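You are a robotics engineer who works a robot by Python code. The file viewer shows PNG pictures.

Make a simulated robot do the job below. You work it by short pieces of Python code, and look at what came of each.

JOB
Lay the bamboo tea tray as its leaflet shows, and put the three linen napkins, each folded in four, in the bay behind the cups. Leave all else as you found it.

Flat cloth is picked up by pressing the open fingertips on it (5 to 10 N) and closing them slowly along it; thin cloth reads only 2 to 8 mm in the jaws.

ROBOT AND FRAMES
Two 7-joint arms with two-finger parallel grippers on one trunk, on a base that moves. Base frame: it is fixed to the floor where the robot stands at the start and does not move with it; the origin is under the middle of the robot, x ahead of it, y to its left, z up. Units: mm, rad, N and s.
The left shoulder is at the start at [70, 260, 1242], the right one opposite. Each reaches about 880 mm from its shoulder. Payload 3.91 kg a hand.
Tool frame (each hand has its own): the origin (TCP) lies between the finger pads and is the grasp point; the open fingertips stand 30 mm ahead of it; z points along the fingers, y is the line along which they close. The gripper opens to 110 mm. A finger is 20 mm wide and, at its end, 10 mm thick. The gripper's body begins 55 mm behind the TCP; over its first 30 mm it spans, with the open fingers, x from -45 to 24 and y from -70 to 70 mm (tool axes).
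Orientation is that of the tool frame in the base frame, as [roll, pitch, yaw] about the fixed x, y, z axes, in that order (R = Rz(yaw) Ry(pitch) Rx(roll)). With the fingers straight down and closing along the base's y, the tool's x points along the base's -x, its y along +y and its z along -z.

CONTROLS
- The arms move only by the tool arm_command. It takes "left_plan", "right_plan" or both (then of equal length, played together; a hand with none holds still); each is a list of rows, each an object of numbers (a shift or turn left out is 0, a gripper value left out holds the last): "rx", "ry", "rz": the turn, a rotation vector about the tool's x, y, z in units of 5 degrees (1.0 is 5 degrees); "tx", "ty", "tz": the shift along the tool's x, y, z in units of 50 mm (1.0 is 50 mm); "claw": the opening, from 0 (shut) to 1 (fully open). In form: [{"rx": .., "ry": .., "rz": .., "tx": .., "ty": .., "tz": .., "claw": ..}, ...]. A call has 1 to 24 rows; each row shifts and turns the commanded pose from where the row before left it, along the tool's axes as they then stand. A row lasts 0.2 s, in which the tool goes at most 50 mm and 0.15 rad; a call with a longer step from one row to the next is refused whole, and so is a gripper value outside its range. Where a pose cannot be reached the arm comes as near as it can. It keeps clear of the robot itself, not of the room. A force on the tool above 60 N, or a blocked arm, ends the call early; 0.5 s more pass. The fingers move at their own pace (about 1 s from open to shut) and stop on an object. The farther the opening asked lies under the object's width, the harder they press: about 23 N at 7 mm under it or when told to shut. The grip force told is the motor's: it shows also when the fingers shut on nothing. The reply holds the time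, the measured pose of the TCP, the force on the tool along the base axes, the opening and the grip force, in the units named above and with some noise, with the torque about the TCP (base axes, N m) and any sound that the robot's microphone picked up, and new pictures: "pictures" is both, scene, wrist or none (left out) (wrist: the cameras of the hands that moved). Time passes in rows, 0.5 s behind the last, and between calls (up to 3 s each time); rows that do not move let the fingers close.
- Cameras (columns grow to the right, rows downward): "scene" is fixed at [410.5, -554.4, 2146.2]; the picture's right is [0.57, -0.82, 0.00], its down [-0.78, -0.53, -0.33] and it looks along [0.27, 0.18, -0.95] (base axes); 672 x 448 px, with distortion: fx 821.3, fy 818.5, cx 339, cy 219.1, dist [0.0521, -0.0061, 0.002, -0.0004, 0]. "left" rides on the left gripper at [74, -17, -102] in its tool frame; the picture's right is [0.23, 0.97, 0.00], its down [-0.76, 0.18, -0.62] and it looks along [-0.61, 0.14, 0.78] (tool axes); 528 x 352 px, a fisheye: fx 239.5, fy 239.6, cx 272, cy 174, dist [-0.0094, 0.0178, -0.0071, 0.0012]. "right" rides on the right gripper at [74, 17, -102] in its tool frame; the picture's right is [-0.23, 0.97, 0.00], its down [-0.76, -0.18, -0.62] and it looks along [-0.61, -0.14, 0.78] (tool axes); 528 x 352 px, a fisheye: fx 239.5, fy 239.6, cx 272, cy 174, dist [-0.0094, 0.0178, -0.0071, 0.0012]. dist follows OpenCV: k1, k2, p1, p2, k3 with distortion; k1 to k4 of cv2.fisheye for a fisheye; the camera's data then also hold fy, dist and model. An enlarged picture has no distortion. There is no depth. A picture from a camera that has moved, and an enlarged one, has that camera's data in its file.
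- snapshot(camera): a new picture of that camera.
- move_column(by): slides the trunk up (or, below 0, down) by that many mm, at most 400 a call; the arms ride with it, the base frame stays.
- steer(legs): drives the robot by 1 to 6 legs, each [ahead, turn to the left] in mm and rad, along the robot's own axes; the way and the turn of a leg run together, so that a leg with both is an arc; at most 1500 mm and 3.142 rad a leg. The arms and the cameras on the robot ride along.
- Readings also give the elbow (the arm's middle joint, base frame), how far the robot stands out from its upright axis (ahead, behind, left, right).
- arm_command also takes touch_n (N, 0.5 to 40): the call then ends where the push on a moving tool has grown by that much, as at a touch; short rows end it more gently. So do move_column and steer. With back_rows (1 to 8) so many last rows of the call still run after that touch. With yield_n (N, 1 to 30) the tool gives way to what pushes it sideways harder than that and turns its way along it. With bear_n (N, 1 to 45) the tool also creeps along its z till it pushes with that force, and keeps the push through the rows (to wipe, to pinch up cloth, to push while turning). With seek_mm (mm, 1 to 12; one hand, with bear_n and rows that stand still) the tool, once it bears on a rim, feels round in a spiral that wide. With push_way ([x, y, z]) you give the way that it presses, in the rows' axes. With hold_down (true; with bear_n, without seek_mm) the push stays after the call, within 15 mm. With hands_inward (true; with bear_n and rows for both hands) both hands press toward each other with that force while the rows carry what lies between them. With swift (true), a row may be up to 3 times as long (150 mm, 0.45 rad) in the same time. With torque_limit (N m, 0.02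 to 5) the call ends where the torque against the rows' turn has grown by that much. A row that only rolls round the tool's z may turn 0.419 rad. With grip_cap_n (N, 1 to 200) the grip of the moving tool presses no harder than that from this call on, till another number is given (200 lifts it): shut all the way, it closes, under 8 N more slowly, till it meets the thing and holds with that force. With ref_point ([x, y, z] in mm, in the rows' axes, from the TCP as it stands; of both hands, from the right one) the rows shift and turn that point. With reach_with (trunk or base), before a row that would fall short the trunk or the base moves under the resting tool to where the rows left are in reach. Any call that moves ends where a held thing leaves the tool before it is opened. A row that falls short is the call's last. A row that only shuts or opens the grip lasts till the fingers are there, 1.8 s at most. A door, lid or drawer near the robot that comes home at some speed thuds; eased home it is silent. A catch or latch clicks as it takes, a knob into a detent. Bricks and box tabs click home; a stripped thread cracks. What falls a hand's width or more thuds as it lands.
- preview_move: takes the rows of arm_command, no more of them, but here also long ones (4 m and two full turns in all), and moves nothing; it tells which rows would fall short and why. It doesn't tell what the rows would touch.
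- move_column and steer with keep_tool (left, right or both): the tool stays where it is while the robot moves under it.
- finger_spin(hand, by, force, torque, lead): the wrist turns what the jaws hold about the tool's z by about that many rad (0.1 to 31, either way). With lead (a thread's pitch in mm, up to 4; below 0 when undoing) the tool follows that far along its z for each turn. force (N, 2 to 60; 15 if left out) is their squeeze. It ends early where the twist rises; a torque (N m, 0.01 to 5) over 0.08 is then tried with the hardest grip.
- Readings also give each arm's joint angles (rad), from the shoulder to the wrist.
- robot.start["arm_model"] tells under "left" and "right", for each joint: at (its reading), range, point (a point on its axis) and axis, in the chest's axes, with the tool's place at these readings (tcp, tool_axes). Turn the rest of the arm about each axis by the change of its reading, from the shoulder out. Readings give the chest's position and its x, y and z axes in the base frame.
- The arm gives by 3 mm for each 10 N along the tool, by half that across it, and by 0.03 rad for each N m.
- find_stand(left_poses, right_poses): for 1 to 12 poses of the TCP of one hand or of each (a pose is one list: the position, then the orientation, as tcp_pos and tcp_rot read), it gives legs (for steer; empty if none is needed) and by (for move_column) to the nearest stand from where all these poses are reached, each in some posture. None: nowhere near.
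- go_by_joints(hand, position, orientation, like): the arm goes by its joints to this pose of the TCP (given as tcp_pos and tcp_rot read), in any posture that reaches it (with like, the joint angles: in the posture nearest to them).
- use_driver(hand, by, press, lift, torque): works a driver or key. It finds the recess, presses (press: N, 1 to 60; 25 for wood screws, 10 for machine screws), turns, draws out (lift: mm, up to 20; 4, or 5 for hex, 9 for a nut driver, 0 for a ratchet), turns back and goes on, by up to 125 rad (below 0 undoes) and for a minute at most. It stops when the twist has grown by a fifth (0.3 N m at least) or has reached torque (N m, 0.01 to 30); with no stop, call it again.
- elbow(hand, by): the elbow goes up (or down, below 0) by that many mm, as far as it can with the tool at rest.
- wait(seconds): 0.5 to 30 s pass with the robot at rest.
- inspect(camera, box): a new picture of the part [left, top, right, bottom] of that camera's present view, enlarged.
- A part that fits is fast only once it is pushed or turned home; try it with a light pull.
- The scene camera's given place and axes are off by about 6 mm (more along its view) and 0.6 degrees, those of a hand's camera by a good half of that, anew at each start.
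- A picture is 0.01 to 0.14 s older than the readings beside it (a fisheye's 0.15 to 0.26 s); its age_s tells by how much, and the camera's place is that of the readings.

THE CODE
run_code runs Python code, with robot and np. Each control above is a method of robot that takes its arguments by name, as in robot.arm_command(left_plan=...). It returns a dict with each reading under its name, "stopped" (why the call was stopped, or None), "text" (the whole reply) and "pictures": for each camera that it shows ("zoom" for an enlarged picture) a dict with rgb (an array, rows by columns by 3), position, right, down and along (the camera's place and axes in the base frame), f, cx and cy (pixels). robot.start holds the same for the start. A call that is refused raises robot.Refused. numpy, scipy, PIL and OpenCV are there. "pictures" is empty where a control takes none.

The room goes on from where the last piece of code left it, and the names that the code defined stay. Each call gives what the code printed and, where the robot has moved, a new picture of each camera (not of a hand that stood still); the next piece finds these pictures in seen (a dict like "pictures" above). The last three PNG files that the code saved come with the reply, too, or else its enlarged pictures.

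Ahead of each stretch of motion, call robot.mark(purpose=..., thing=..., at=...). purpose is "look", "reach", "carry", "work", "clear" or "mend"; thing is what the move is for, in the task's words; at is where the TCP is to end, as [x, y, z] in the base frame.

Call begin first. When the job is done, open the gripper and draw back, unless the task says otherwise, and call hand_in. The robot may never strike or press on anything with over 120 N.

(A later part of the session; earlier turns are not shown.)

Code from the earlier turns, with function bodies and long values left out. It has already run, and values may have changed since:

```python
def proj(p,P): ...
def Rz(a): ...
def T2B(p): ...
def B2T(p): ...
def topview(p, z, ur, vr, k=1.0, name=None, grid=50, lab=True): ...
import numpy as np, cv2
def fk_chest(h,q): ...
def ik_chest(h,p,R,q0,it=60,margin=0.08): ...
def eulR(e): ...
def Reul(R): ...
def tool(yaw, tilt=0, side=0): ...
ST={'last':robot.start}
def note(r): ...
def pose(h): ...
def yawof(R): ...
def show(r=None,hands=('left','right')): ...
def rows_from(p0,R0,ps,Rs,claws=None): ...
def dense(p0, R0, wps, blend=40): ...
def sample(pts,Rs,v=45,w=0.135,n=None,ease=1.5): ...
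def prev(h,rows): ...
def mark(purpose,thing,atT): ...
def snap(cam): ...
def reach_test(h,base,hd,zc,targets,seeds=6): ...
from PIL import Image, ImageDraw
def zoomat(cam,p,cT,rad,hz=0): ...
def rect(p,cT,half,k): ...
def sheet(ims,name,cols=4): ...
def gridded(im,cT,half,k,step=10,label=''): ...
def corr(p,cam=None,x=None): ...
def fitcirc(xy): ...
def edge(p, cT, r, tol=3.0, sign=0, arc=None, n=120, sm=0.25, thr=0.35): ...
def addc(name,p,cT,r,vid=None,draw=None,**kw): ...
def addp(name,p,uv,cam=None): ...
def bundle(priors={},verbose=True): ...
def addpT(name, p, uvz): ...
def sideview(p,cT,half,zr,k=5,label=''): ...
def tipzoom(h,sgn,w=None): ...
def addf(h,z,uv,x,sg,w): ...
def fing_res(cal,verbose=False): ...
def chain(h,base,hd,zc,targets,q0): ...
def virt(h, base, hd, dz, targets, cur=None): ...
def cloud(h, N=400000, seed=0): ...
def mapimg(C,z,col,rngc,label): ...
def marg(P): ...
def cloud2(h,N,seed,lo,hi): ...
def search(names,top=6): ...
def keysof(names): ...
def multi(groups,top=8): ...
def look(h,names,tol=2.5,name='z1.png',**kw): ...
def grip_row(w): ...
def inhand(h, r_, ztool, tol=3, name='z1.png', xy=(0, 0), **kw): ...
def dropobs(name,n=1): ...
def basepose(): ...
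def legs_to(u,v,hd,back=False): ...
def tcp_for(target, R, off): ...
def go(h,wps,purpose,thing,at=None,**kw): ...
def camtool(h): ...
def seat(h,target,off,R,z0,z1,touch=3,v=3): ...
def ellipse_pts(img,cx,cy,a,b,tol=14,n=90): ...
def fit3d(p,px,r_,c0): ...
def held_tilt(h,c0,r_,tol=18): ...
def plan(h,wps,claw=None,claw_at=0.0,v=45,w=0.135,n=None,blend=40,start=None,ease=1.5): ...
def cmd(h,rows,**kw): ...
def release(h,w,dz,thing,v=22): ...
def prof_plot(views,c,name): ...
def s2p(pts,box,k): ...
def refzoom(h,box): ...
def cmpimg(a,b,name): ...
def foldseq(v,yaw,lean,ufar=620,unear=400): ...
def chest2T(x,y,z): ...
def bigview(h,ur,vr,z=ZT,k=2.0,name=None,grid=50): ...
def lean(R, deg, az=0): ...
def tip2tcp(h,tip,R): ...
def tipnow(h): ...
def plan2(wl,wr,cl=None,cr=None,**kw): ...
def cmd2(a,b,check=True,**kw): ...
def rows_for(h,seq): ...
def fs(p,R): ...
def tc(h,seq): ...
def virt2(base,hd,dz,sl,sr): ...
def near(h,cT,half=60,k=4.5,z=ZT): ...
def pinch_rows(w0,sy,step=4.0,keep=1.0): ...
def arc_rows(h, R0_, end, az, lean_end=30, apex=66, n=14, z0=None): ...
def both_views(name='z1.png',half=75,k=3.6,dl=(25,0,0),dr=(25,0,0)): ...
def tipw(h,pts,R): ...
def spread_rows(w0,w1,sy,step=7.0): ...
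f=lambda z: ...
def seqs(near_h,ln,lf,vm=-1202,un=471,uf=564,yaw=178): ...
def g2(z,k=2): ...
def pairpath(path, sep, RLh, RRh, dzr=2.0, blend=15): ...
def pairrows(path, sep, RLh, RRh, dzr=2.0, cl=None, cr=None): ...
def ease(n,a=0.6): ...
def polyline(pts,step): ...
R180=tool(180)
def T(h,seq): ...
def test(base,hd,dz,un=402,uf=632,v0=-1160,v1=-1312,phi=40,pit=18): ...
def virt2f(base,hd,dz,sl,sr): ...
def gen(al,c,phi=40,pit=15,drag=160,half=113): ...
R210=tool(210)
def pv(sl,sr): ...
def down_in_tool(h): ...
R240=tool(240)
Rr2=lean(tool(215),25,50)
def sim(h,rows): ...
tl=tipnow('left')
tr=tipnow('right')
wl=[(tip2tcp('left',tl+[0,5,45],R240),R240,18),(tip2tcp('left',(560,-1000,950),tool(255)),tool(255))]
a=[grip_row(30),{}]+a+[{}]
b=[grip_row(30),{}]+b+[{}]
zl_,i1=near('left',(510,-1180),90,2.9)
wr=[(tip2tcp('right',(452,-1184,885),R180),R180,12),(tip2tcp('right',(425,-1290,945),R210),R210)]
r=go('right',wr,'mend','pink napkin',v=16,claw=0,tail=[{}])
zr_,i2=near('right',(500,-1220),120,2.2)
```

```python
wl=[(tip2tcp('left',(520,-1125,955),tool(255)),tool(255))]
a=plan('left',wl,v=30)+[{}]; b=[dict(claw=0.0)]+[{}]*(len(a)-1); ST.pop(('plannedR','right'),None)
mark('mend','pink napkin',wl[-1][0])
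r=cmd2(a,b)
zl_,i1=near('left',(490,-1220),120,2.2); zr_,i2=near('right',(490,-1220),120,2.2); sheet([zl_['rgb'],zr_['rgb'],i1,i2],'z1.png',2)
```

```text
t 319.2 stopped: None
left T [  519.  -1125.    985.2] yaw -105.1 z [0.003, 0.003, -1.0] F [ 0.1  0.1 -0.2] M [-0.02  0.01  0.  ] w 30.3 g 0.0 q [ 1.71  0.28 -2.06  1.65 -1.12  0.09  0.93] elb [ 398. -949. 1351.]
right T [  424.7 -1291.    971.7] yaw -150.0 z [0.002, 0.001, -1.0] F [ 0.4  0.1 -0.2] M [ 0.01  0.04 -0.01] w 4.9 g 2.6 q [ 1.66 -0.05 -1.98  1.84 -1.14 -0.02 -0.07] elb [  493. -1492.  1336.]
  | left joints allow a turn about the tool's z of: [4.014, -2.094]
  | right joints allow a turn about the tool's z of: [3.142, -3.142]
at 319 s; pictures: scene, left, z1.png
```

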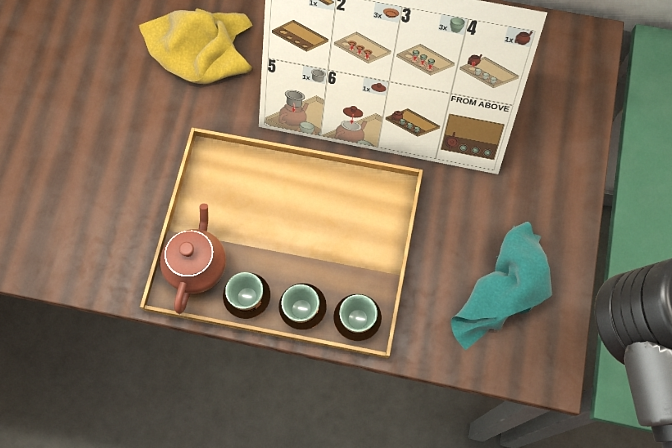

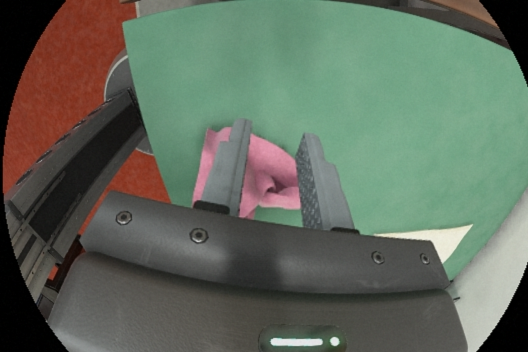

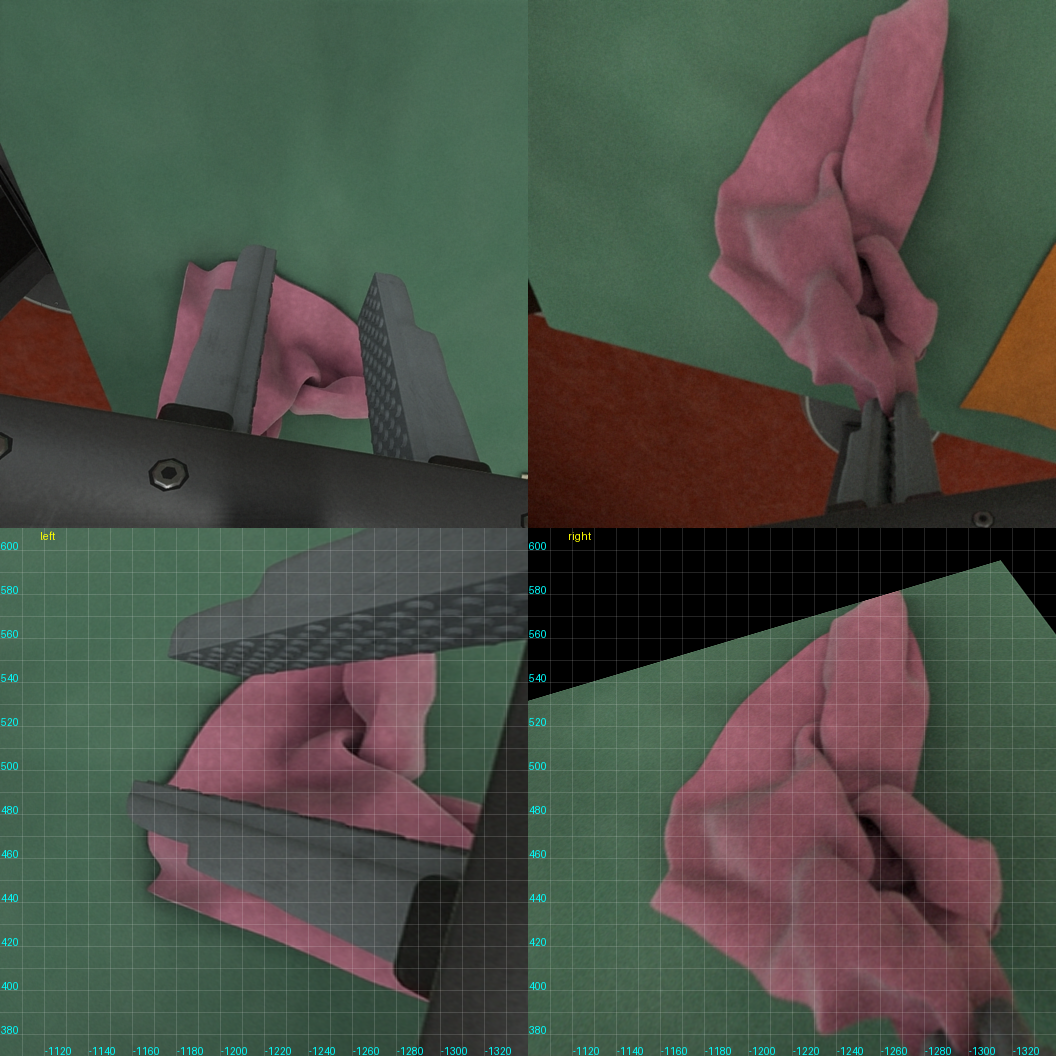

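```python
R262=tool(262)
for ln in (25,32):
    Rr=lean(tool(245),ln,80)
    wr=tipw('right',[(428,-1296,895)],Rr); wl=tipw('left',[(480,-1170,915),(472,-1182,880)],R262)
    a,b=plan2(wl,wr,cl=32,v=22)
    t=robot.preview_move(left_plan=a+[dict(tz=0.55)],right_plan=b+[{}])['text']; print(ln,len(a),t)
    if 'every row' in t: break
mark('mend','pink napkin',wl[-1][0])
r=cmd2(a+[{}],b+[{}])
zl_,i1=near('left',(475,-1200),70,3.7); zr_,i2=near('right',(475,-1220),100,2.6); sheet([zl_['rgb'],zr_['rgb'],i1,i2],'z1.png',2)
```

```text
25 8 every row is in reach
t 321.5 stopped: None
left T [  471.2 -1181.2   909.2] yaw -98.1 z [0.001, 0.002, -1.0] F [ 0.1  0.1 -0.3] M [-0.01  0.03  0.  ] w 30.3 g 0.1 q [ 1.53  0.18 -2.05  1.69 -1.09 -0.1   1.19] elb [ 410. -986. 1287.]
right T [  425.6 -1309.8   921.3] yaw -113.7 z [0.075, 0.417, -0.906] F [0.3 0.2 0.5] M [-0.05  0.04 -0.03] w 3.6 g 22.9 q [ 1.48  0.26 -2.09  2.03 -0.67 -0.48 -1.  ] elb [  506. -1611.  1268.]
  | left joints allow a turn about the tool's z of: [4.363, -1.92]
  | right joints allow a turn about the tool's z of: [4.189, -2.094]
at 322 s; pictures: scene, right, left, z1.png
```

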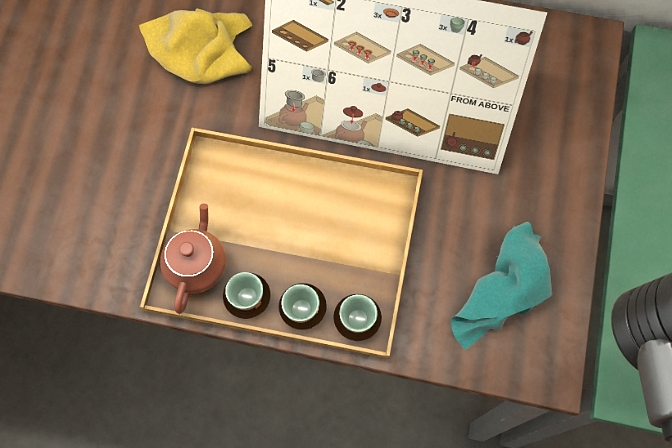

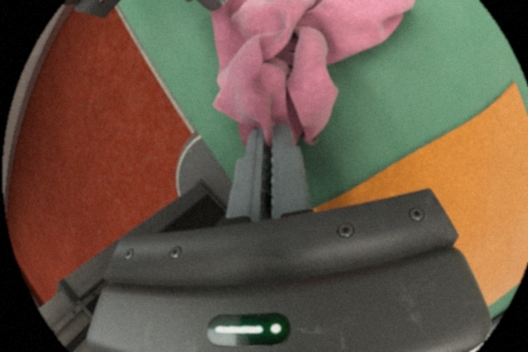

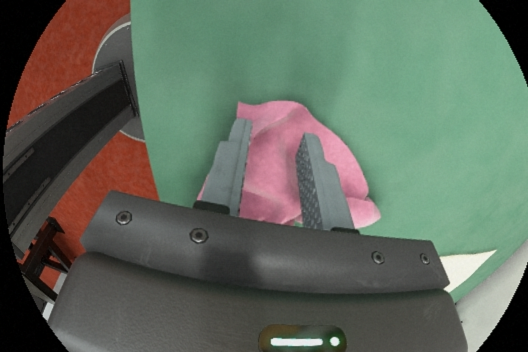

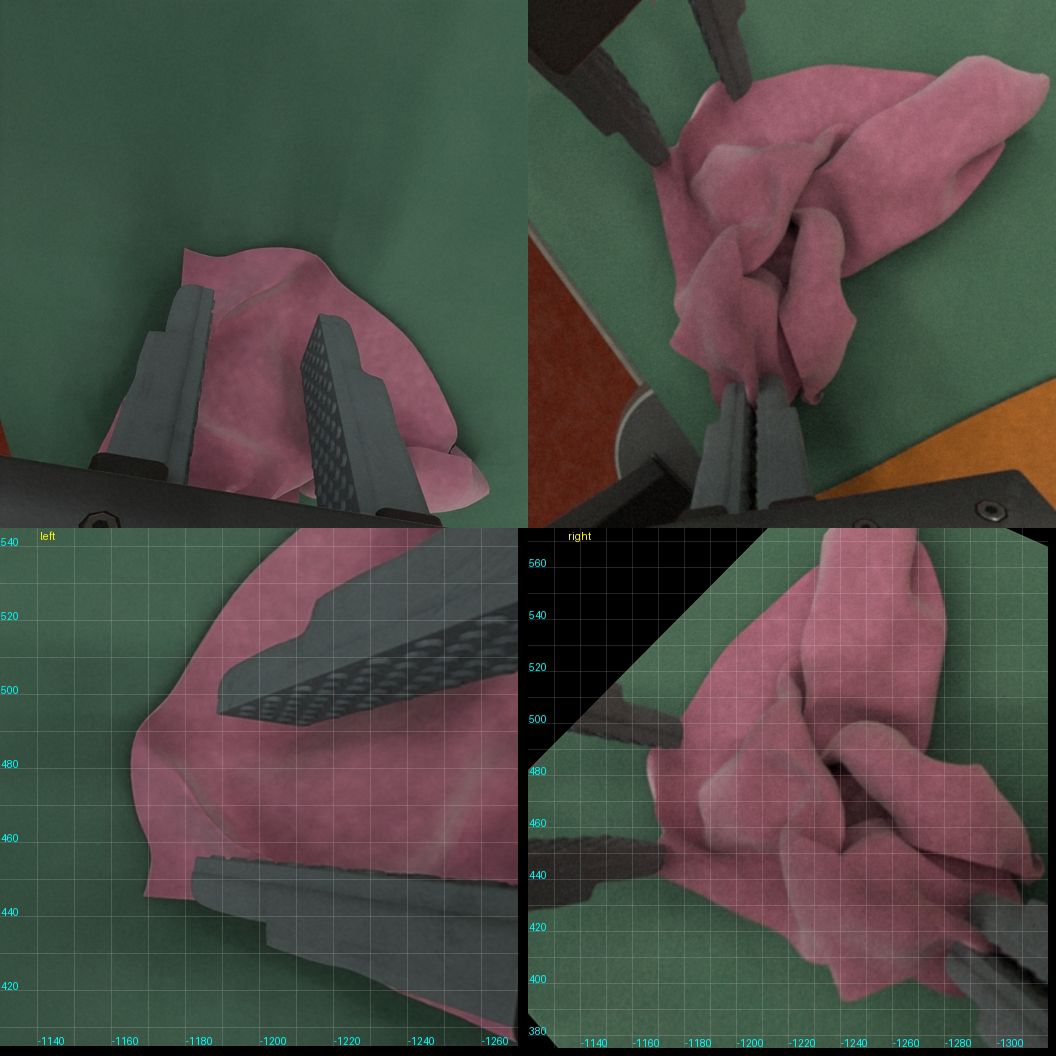

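```python
wl=tipw('left',[(472,-1185,854.5)],R262)
r=go('left',wl,'mend','pink napkin',v=12,claw=33)
r=cmd('left',[{}]*3+pinch_rows(32,0),bear_n=7); show(r,['left'])
print(tipnow('left'))
zl_,i1=near('left',(475,-1200),70,3.7); sheet([zl_['rgb'],i1],'z1.png',2)
```

```text
rows 4
t 323.1 stopped: None
left T [  471.1 -1184.5   884.4] yaw -98.2 z [-0.003, 0.002, -1.0] F [ 0.3 -0.   0. ] M [ 0.03  0.03 -0.01] w 33.0 g 0.0 q [ 1.48  0.16 -2.07  1.63 -1.06 -0.12  1.16] elb [ 410. -992. 1267.]
  | left joints allow a turn about the tool's z of: [4.363, -1.92]
t 327.1 stopped: None
left T [  470.4 -1185.3   882.1] yaw -97.8 z [-0.0, 0.002, -1.0] F [-0.7  0.9  8.1] M [0.01 0.05 0.  ] w 2.5 g 23.1 q [ 1.47  0.16 -2.07  1.63 -1.06 -0.13  1.16] elb [ 410. -992. 1265.]
  | left joints allow a turn about the tool's z of: [4.363, -1.92]
[  471.43 -1185.71   852.25]
at 327 s; pictures: scene, left, z1.png
```

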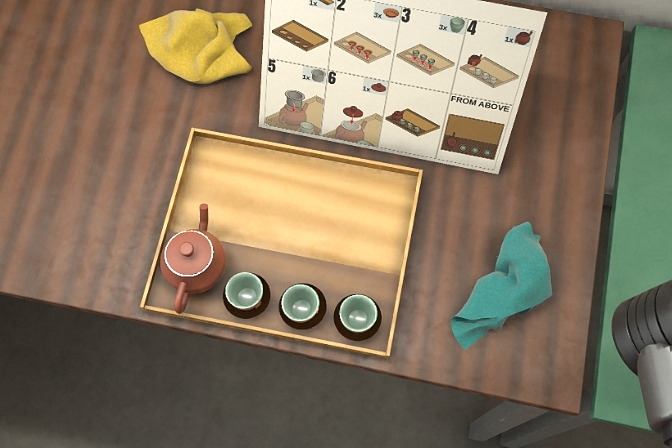

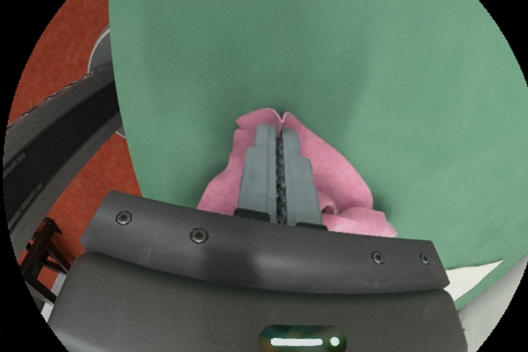

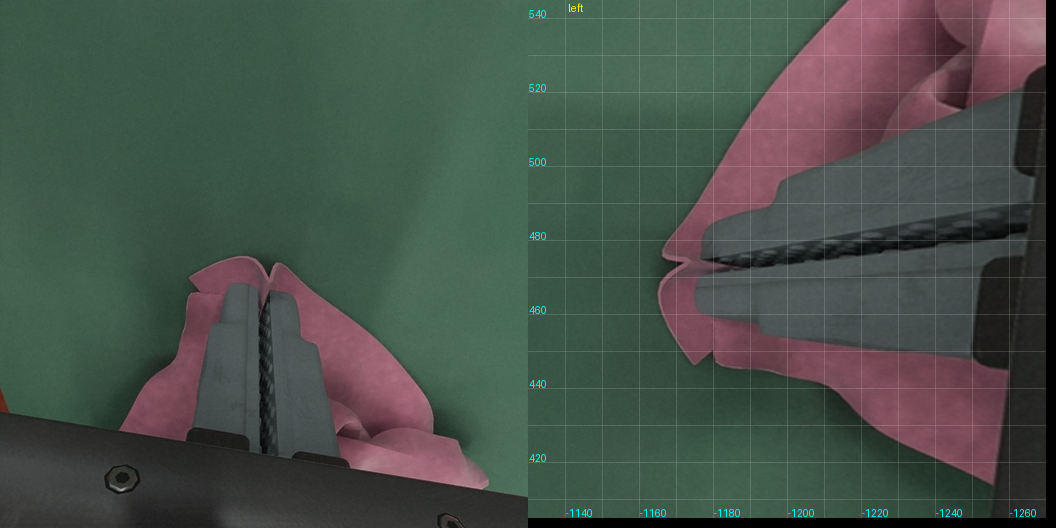

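```python
Rr=lean(tool(266),15,90); Rl=lean(tool(268),5,-90)
wl=tipw('left',[(480,-1170,960),(520,-1150,1140)],Rl); wr=tipw('right',[(455,-1300,975,lean(tool(255),22,85)),(520,-1290,1140)],Rr)
a,b=plan2(wl,wr,v=26)
print(len(a),np.linalg.norm(sim('left',a)-sim('right',b),axis=1).round())
mark('mend','pink napkin',wl[-1][0])
r=cmd2(a+[{}],b+[{}])
wl=tipw('left',[(520,-1108,1140)],Rl); wr=tipw('right',[(520,-1332,1140)],Rr)
a,b=plan2(wl,wr,v=4,ease=0.5)
r=cmd2(a,b,touch_n=3)
print(np.linalg.norm(tipnow('left')-tipnow('right')))
l=snap('left'); rr=snap('right')
Image.fromarray(np.hstack([f(l),f(rr)])).save('b.png')
```

```text
13 [127. 129. 130. 132. 133. 134. 135. 135. 136. 137. 139. 139. 140.]
t 330.4 stopped: None
left T [  519.5 -1145.8  1167.1] yaw -92.1 z [0.0, -0.087, -0.996] F [ 0.3 -0.1 -0.6] M [ 0.    0.03 -0.03] w 2.5 g 23.0 q [ 2.03  0.32 -1.93  1.72 -1.22  0.43  1.21] elb [ 361. -942. 1472.]
right T [  521.  -1297.8  1167.5] yaw -93.7 z [-0.004, 0.256, -0.967] F [0.1 0.3 0.4] M [-0.05  0.03 -0.05] w 3.5 g 23.2 q [ 2.05  0.22 -1.92  1.79 -0.96  0.35 -1.24] elb [  473. -1597.  1480.]
  | left joints allow a turn about the tool's z of: [4.363, -1.745]
  | right joints allow a turn about the tool's z of: [4.363, -1.92]
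t 332.1 stopped: stopped in row 5 (left hand): the force on the tool changed by as much as was asked; the commanded pose now lies on the row's line, as far along as the tool got
left T [  519.1 -1135.3  1167.6] yaw -92.1 z [0.0, -0.089, -0.996] F [ 0.3 -2.2 -0.4] M [-0.02  0.03 -0.01] w 2.5 g 22.7 q [ 2.04  0.34 -1.93  1.72 -1.22  0.43  1.19] elb [ 358. -934. 1471.]
right T [  520.7 -1308.4  1167.7] yaw -93.7 z [-0.004, 0.256, -0.967] F [ 0.   1.8 -0.2] M [ 0.06  0.03 -0.02] w 3.5 g 23.1 q [ 2.05  0.24 -1.92  1.82 -0.96  0.34 -1.25] elb [  472. -1608.  1479.]
  | left joints allow a turn about the tool's z of: [4.363, -1.745]
  | right joints allow a turn about the tool's z of: [4.363, -1.92]
  | stopped in row 5 (left hand): the force on the tool changed by as much as was asked; the commanded pose now lies on the row's line, as far along as the tool got
161.46993336067067
at 332 s; pictures: scene, right, left, b.png
```

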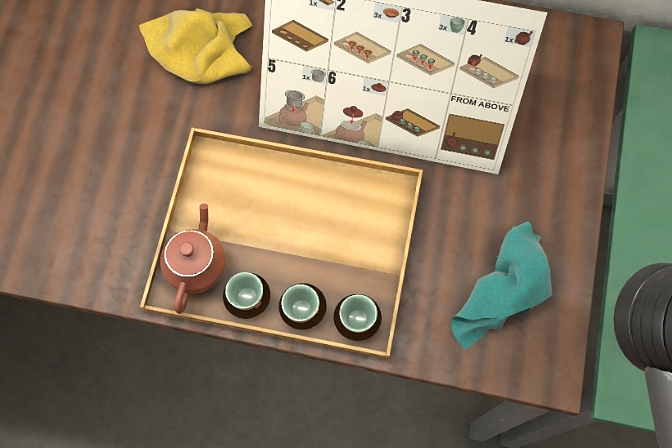

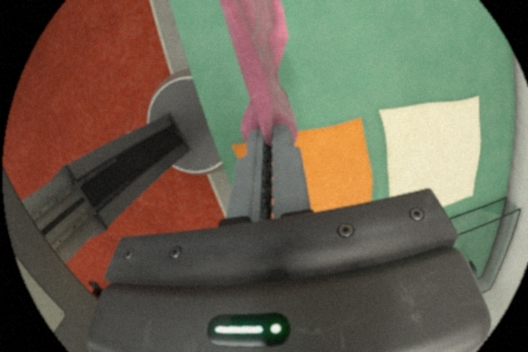

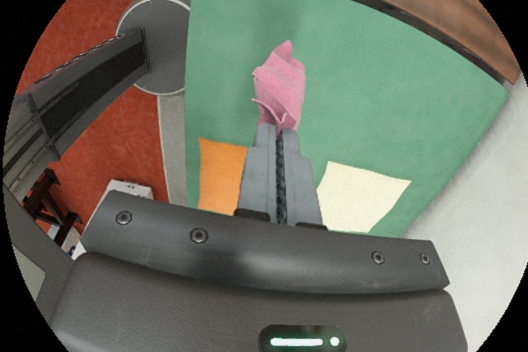

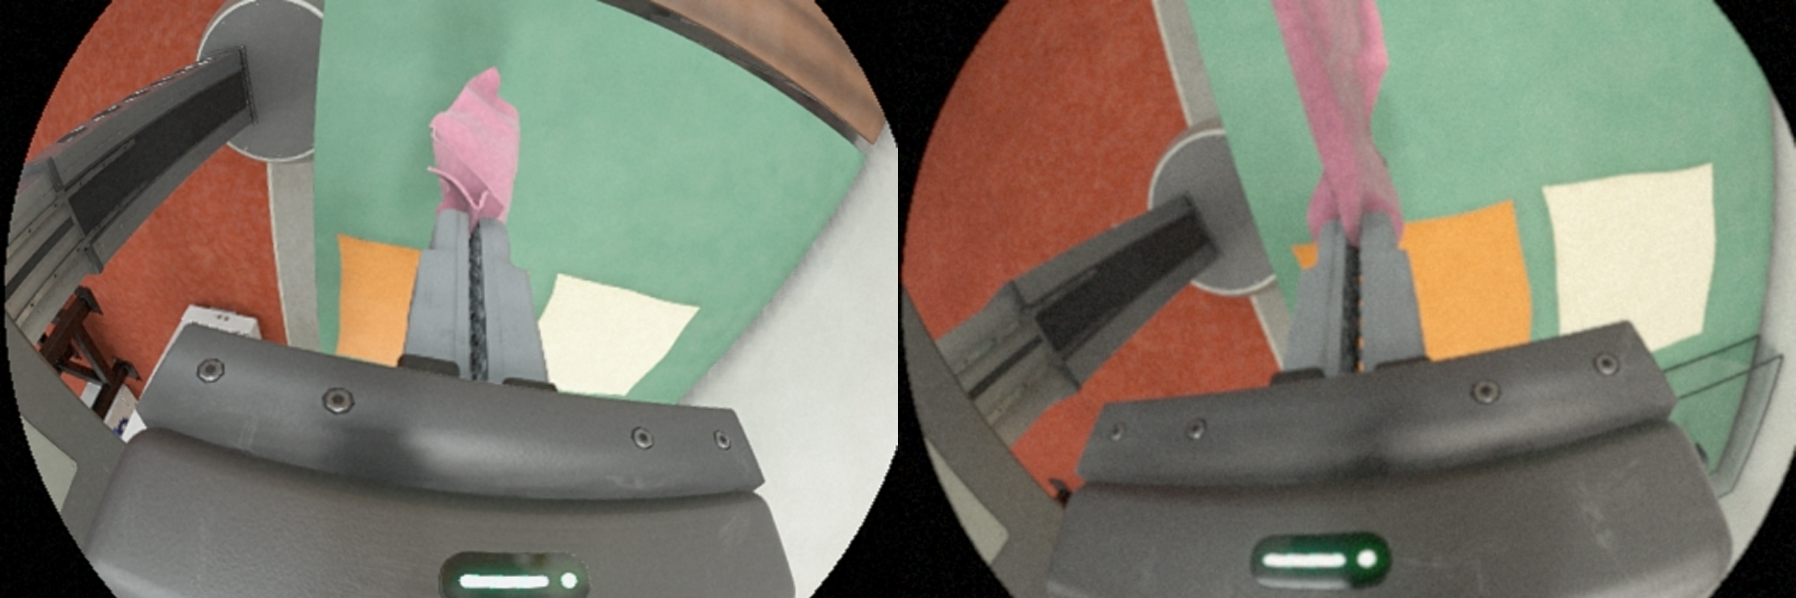

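```python
zl_=dict(robot.inspect(camera='left',box=[225,30,335,145])['pictures']['zoom'],cam='left'); zr_=dict(robot.inspect(camera='right',box=[190,0,340,160])['pictures']['zoom'],cam='right')
Image.fromarray(g2(zl_,1.8)).save('a.png'); Image.fromarray(g2(zr_,1.8)).save('b.png')
c=corr(zl_)
for z_ in (1140,1100,1050,1000,950,900):
    print(z_,proj(c,T2B([[520,-1120,z_],[520,-1140,z_]]))*1.8)
```

```text
1140 [[474.43 750.42]
 [424.93 944.22]]
1100 [[471.91 546.99]
 [430.79 724.38]]
1050 [[469.8  376.43]
 [435.86 534.31]]
1000 [[468.34 258.63]
 [439.44 399.82]]
950 [[467.27 172.38]
 [442.11 299.66]]
900 [[466.46 106.51]
 [444.18 222.16]]
at 334 s; pictures: a.png, b.png
```

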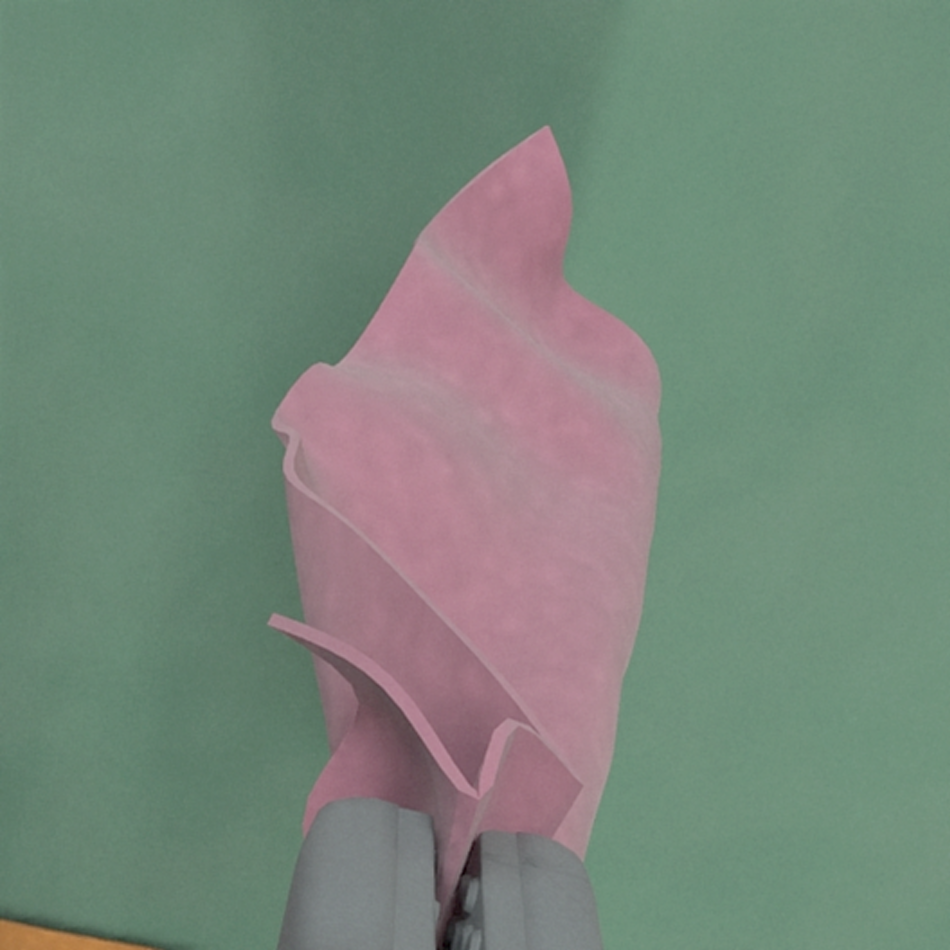

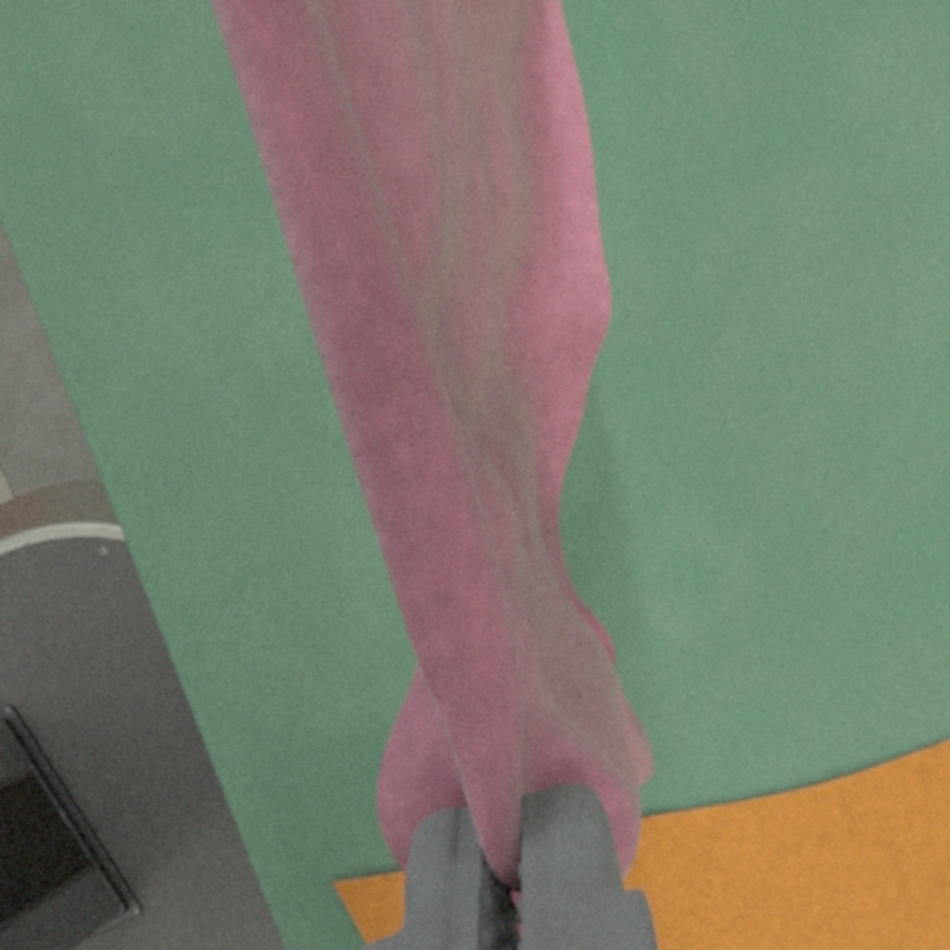

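```python
def lr(c,sep): return np.array([c[0],c[1]+sep/2,c[2]]),np.array([c[0],c[1]-sep/2,c[2]])
cs=[(668,-1190,1115),(655,-1190,1085),(440,-1190,880),(402,-1190,862)]
wl=[(tip2tcp('left',lr(cs[0],159)[0],Rl),Rl)]; wr=[(tip2tcp('right',lr(cs[0],159)[1]+[0,0,2],Rr),Rr)]
a,b=plan2(wl,wr,v=26)
wl2=[(tip2tcp('left',lr(c,159)[0],Rl),Rl,20) for c in cs]; wr2=[(tip2tcp('right',lr(c,159)[1]+[0,0,2],Rr),Rr,20) for c in cs]
a2,b2=plan2(wl2,wr2,n=24); print(len(a),robot.preview_move(left_plan=a2,right_plan=b2)['text'])
mark('mend','pink napkin',wl2[-1][0])
r=cmd2(a,b)
a,b=plan2(wl2[1:],wr2[1:],n=23)
r=cmd2(a+[{}],b+[{}])
zl_,i1=near('left',(530,-1200),165,1.6); zr_,i2=near('right',(530,-1200),165,1.6); sheet([zl_['rgb'],zr_['rgb'],i1,i2],'z1.png',2)
```

```text
8 every row is in reach
t 336.0 stopped: None
left T [  666.6 -1107.1  1145.4] yaw -92.1 z [0.001, -0.085, -0.996] F [ 0.1 -0.1 -0.5] M [-0.02  0.01 -0.02] w 2.5 g 23.4 q [ 1.9  -0.02 -2.31  0.76 -1.2   0.82  0.63] elb [  410. -1059.  1419.]
right T [  667.4 -1277.6  1144.8] yaw -93.7 z [-0.002, 0.258, -0.966] F [ 0.4 -0.1  0.4] M [ 0.01  0.08 -0.01] w 3.5 g 23.3 q [ 1.93  0.   -2.14  1.06 -0.93  0.66 -1.68] elb [  480. -1516.  1435.]
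  | left joints allow a turn about the tool's z of: [4.014, -2.618]
  | right joints allow a turn about the tool's z of: [5.061, -1.745]
t 341.3 stopped: None
left T [  402.2 -1108.3   890.9] yaw -92.1 z [0.0, -0.087, -0.996] F [ 0.3 -0.3  0. ] M [ 0.02  0.06 -0.02] w 2.5 g 23.3 q [ 1.51  0.46 -2.14  1.97 -0.95 -0.25  1.23] elb [ 367. -888. 1278.]
right T [  402.  -1277.5   891.9] yaw -93.7 z [-0.0, 0.256, -0.967] F [ 0.6 -0.1  0.9] M [ 0.03  0.05 -0.02] w 3.5 g 23.7 q [ 1.49  0.03 -2.13  1.87 -0.79 -0.33 -1.19] elb [  499. -1524.  1269.]
  | left joints allow a turn about the tool's z of: [4.189, -1.745]
  | right joints allow a turn about the tool's z of: [4.363, -1.92]
at 341 s; pictures: scene, right, left, z1.png
```

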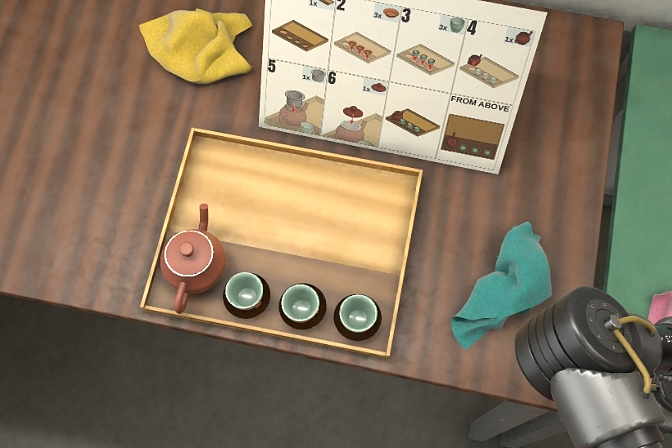

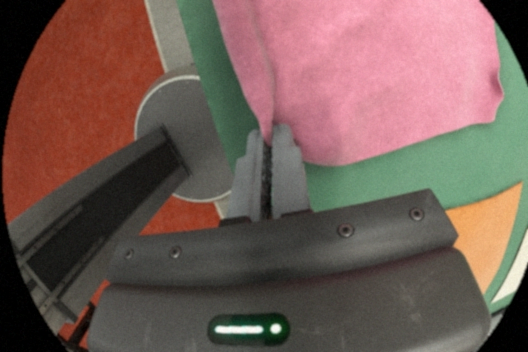

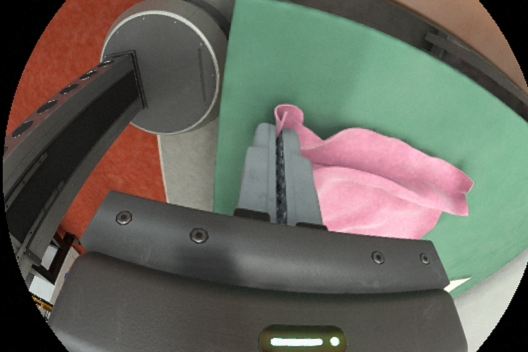

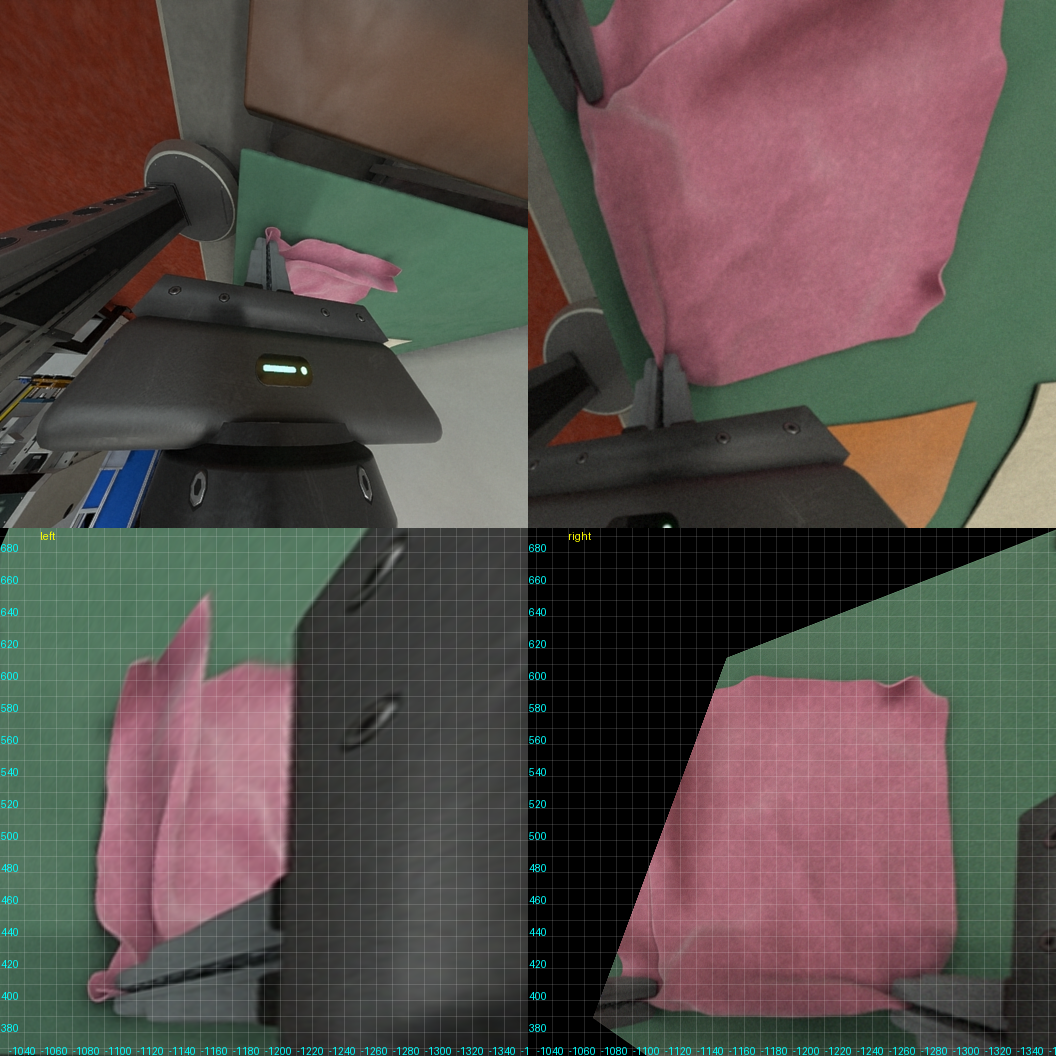

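```python
Rv=tool(268)
wl=tipw('left',[(404,-1110,854.5)],Rv); wr=tipw('right',[(404,-1269,856.5)],lean(Rv,8,90))
a,b=plan2(wl,wr,v=6,n=3)
mark('mend','pink napkin',wl[-1][0])
r=cmd2(a,b)
rows=[{}]*2+spread_rows(3,34,-1)+[{}]
r=cmd2(rows,rows,check=False,bear_n=5)
tl=tipnow('left'); tr=tipnow('right')
Rr=lean(Rv,8,90)
wl=[(tip2tcp('left',tl+[0,0,42],Rv),Rv,15),(tip2tcp('left',(485,-1092,905),Rv),Rv)]
wr=[(tip2tcp('right',tr+[0,0,42],Rr),Rr,15),(tip2tcp('right',(485,-1296,905),Rr),Rr)]
a,b=plan2(wl,wr,v=26)
mark('reach','pink napkin',wl[-1][0])
r=cmd2(a+[{}],b+[{}])
zl_,i1=near('left',(490,-1150),140,1.9); zr_,i2=near('right',(490,-1230),140,1.9); sheet([zl_['rgb'],zr_['rgb'],i1,i2],'z1.png',2)
```

```text
t 342.4 stopped: None
left T [  402.3 -1109.3   884.7] yaw -92.1 z [0.004, -0.002, -1.0] F [-0.9 -0.4  1.4] M [-0.01  0.02 -0.02] w 2.5 g 22.9 q [ 1.5   0.39 -2.15  1.95 -1.01 -0.27  1.3 ] elb [ 380. -912. 1276.]
right T [  404.3 -1273.8   887.1] yaw -92.2 z [0.002, 0.143, -0.99] F [-0.2  2.   4.8] M [ 0.07  0.03 -0.03] w 3.5 g 22.8 q [ 1.5  -0.06 -2.14  1.78 -0.89 -0.23 -1.16] elb [  490. -1490.  1275.]
  | left joints allow a turn about the tool's z of: [4.363, -1.745]
  | right joints allow a turn about the tool's z of: [4.363, -1.92]
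t 344.3 stopped: None
left T [  389.2 -1109.2   882.7] yaw -92.1 z [0.006, -0.005, -1.0] F [ 2.6 -0.   4.5] M [ 0.03 -0.14  0.  ] w 34.5 g 1.3 q [ 1.49  0.4  -2.16  1.99 -1.01 -0.31  1.33] elb [ 378. -908. 1272.]
right T [  389.5 -1273.4   882.4] yaw -92.2 z [0.007, 0.144, -0.99] F [ 2.7 -0.4  4.8] M [-0.   -0.09  0.01] w 34.7 g 0.8 q [ 1.49 -0.08 -2.15  1.81 -0.9  -0.28 -1.12] elb [  487. -1485.  1269.]
  | left joints allow a turn about the tool's z of: [4.363, -1.745]
  | right joints allow a turn about the tool's z of: [4.189, -2.094]
t 346.1 stopped: None
left T [  483.1 -1090.9   933.8] yaw -92.1 z [-0.002, 0.002, -1.0] F [ 0.2 -0.1 -0.2] M [ 0.    0.01 -0.01] w 34.0 g 0.0 q [ 1.62  0.38 -2.11  1.74 -1.05 -0.04  1.14] elb [ 384. -915. 1318.]
right T [  484.8 -1301.    932.3] yaw -92.1 z [-0.005, 0.141, -0.99] F [0.6 0.3 0. ] M [-0.04  0.08 -0.01] w 34.3 g 0.0 q [ 1.61  0.07 -2.11  1.71 -0.9  -0.05 -1.33] elb [  504. -1539.  1317.]
  | left joints allow a turn about the tool's z of: [4.189, -1.92]
  | right joints allow a turn about the tool's z of: [4.538, -1.745]
at 346 s; pictures: scene, right, left, z1.png
```

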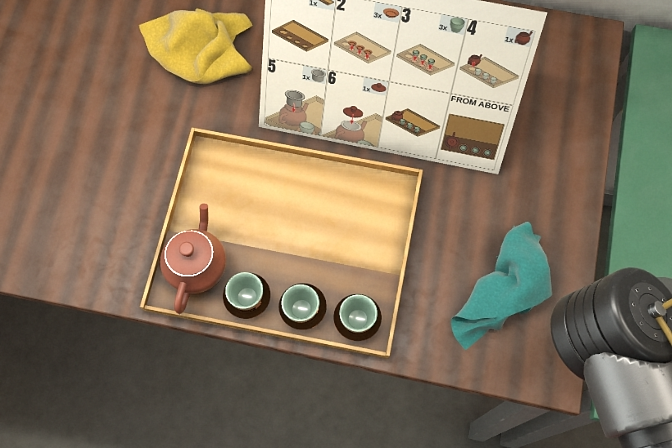

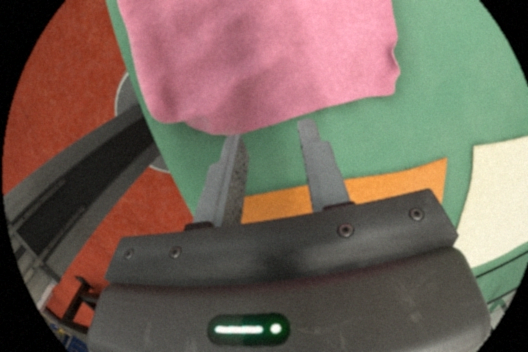

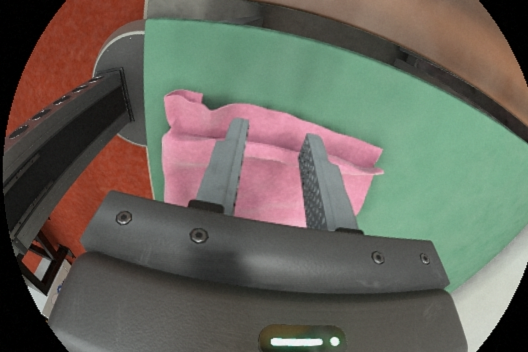

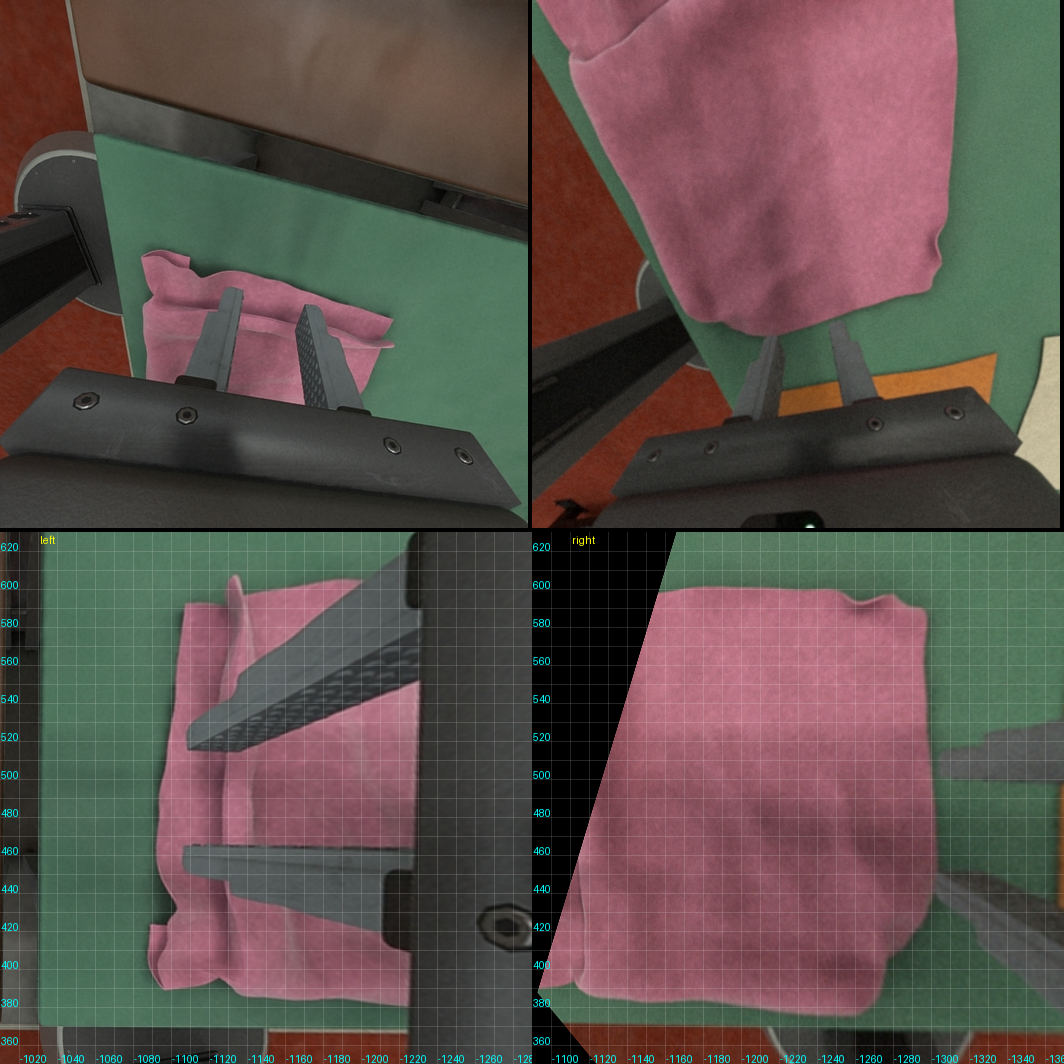

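```python
wl=tipw('left',[(462,-1096,875),(461,-1096,854.3)],Rv); wr=tipw('right',[(462,-1297,875),(461,-1297,854.6)],Rv)
a,b=plan2(wl,wr,v=16)
mark('reach','pink napkin',wl[-1][0])
r=cmd2(a,b)
mark('work','pink napkin',wl[-1][0])
rows=[{}]*3+pinch_rows(36,0)[1:]
print([round(x['claw']*110) for x in rows if 'claw' in x])
rows=[{}]*3+[dict(claw=w/110) for w in (30,26,22,18,13,5,0)]+[{},{}]
r=cmd2(rows,rows,check=False,bear_n=7)
print(tipnow('left'),tipnow('right'))
zl_,i1=near('left',(465,-1105),60,4.4); zr_,i2=near('right',(465,-1280),60,4.4); sheet([zl_['rgb'],zr_['rgb'],i1,i2],'z1.png',2)
```

```text
t 347.7 stopped: None
left T [  459.7 -1095.8   883.4] yaw -92.1 z [-0.002, 0.002, -1.0] F [ 0.2  0.  -0.1] M [0.02 0.01 0.  ] w 34.0 g 0.0 q [ 1.51  0.37 -2.13  1.73 -1.   -0.14  1.14] elb [ 383. -917. 1279.]
right T [  461.1 -1297.6   884.8] yaw -92.2 z [-0.002, 0.0, -1.0] F [ 1.8 -0.6  3.7] M [-0.04  0.06  0.01] w 33.9 g 0.0 q [ 1.53 -0.07 -2.17  1.6  -0.98 -0.05 -1.28] elb [  491. -1489.  1284.]
  | left joints allow a turn about the tool's z of: [4.189, -1.92]
  | right joints allow a turn about the tool's z of: [4.363, -1.92]
[28, 24, 20, 16, 12, 5, 0]
t 350.4 stopped: stopped in row 9 (left hand): the held thing left the tool; the commanded pose is now the measured one
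left T [  459.2 -1096.5   882.3] yaw -92.0 z [0.004, -0.0, -1.0] F [ 0.2 -0.6  0.5] M [0.02 0.04 0.  ] w 5.4 g 0.0 q [ 1.51  0.37 -2.13  1.74 -1.   -0.15  1.14] elb [ 383. -916. 1277.]
right T [  461.  -1297.1   881.3] yaw -92.0 z [0.004, 0.002, -1.0] F [ 0.2 -0.1  0.9] M [-0.04  0.05 -0.01] w 4.9 g 0.0 q [ 1.52 -0.07 -2.17  1.59 -0.97 -0.06 -1.28] elb [  490. -1488.  1281.]
  | left joints allow a turn about the tool's z of: [4.189, -1.92]
  | right joints allow a turn about the tool's z of: [4.363, -1.92]
  | stopped in row 9 (left hand): the held thing left the tool; the commanded pose is now the measured one
[  460.32 -1096.91   852.45] [  461.18 -1296.19   852.3 ]
at 350 s; pictures: scene, right, left, z1.png
```

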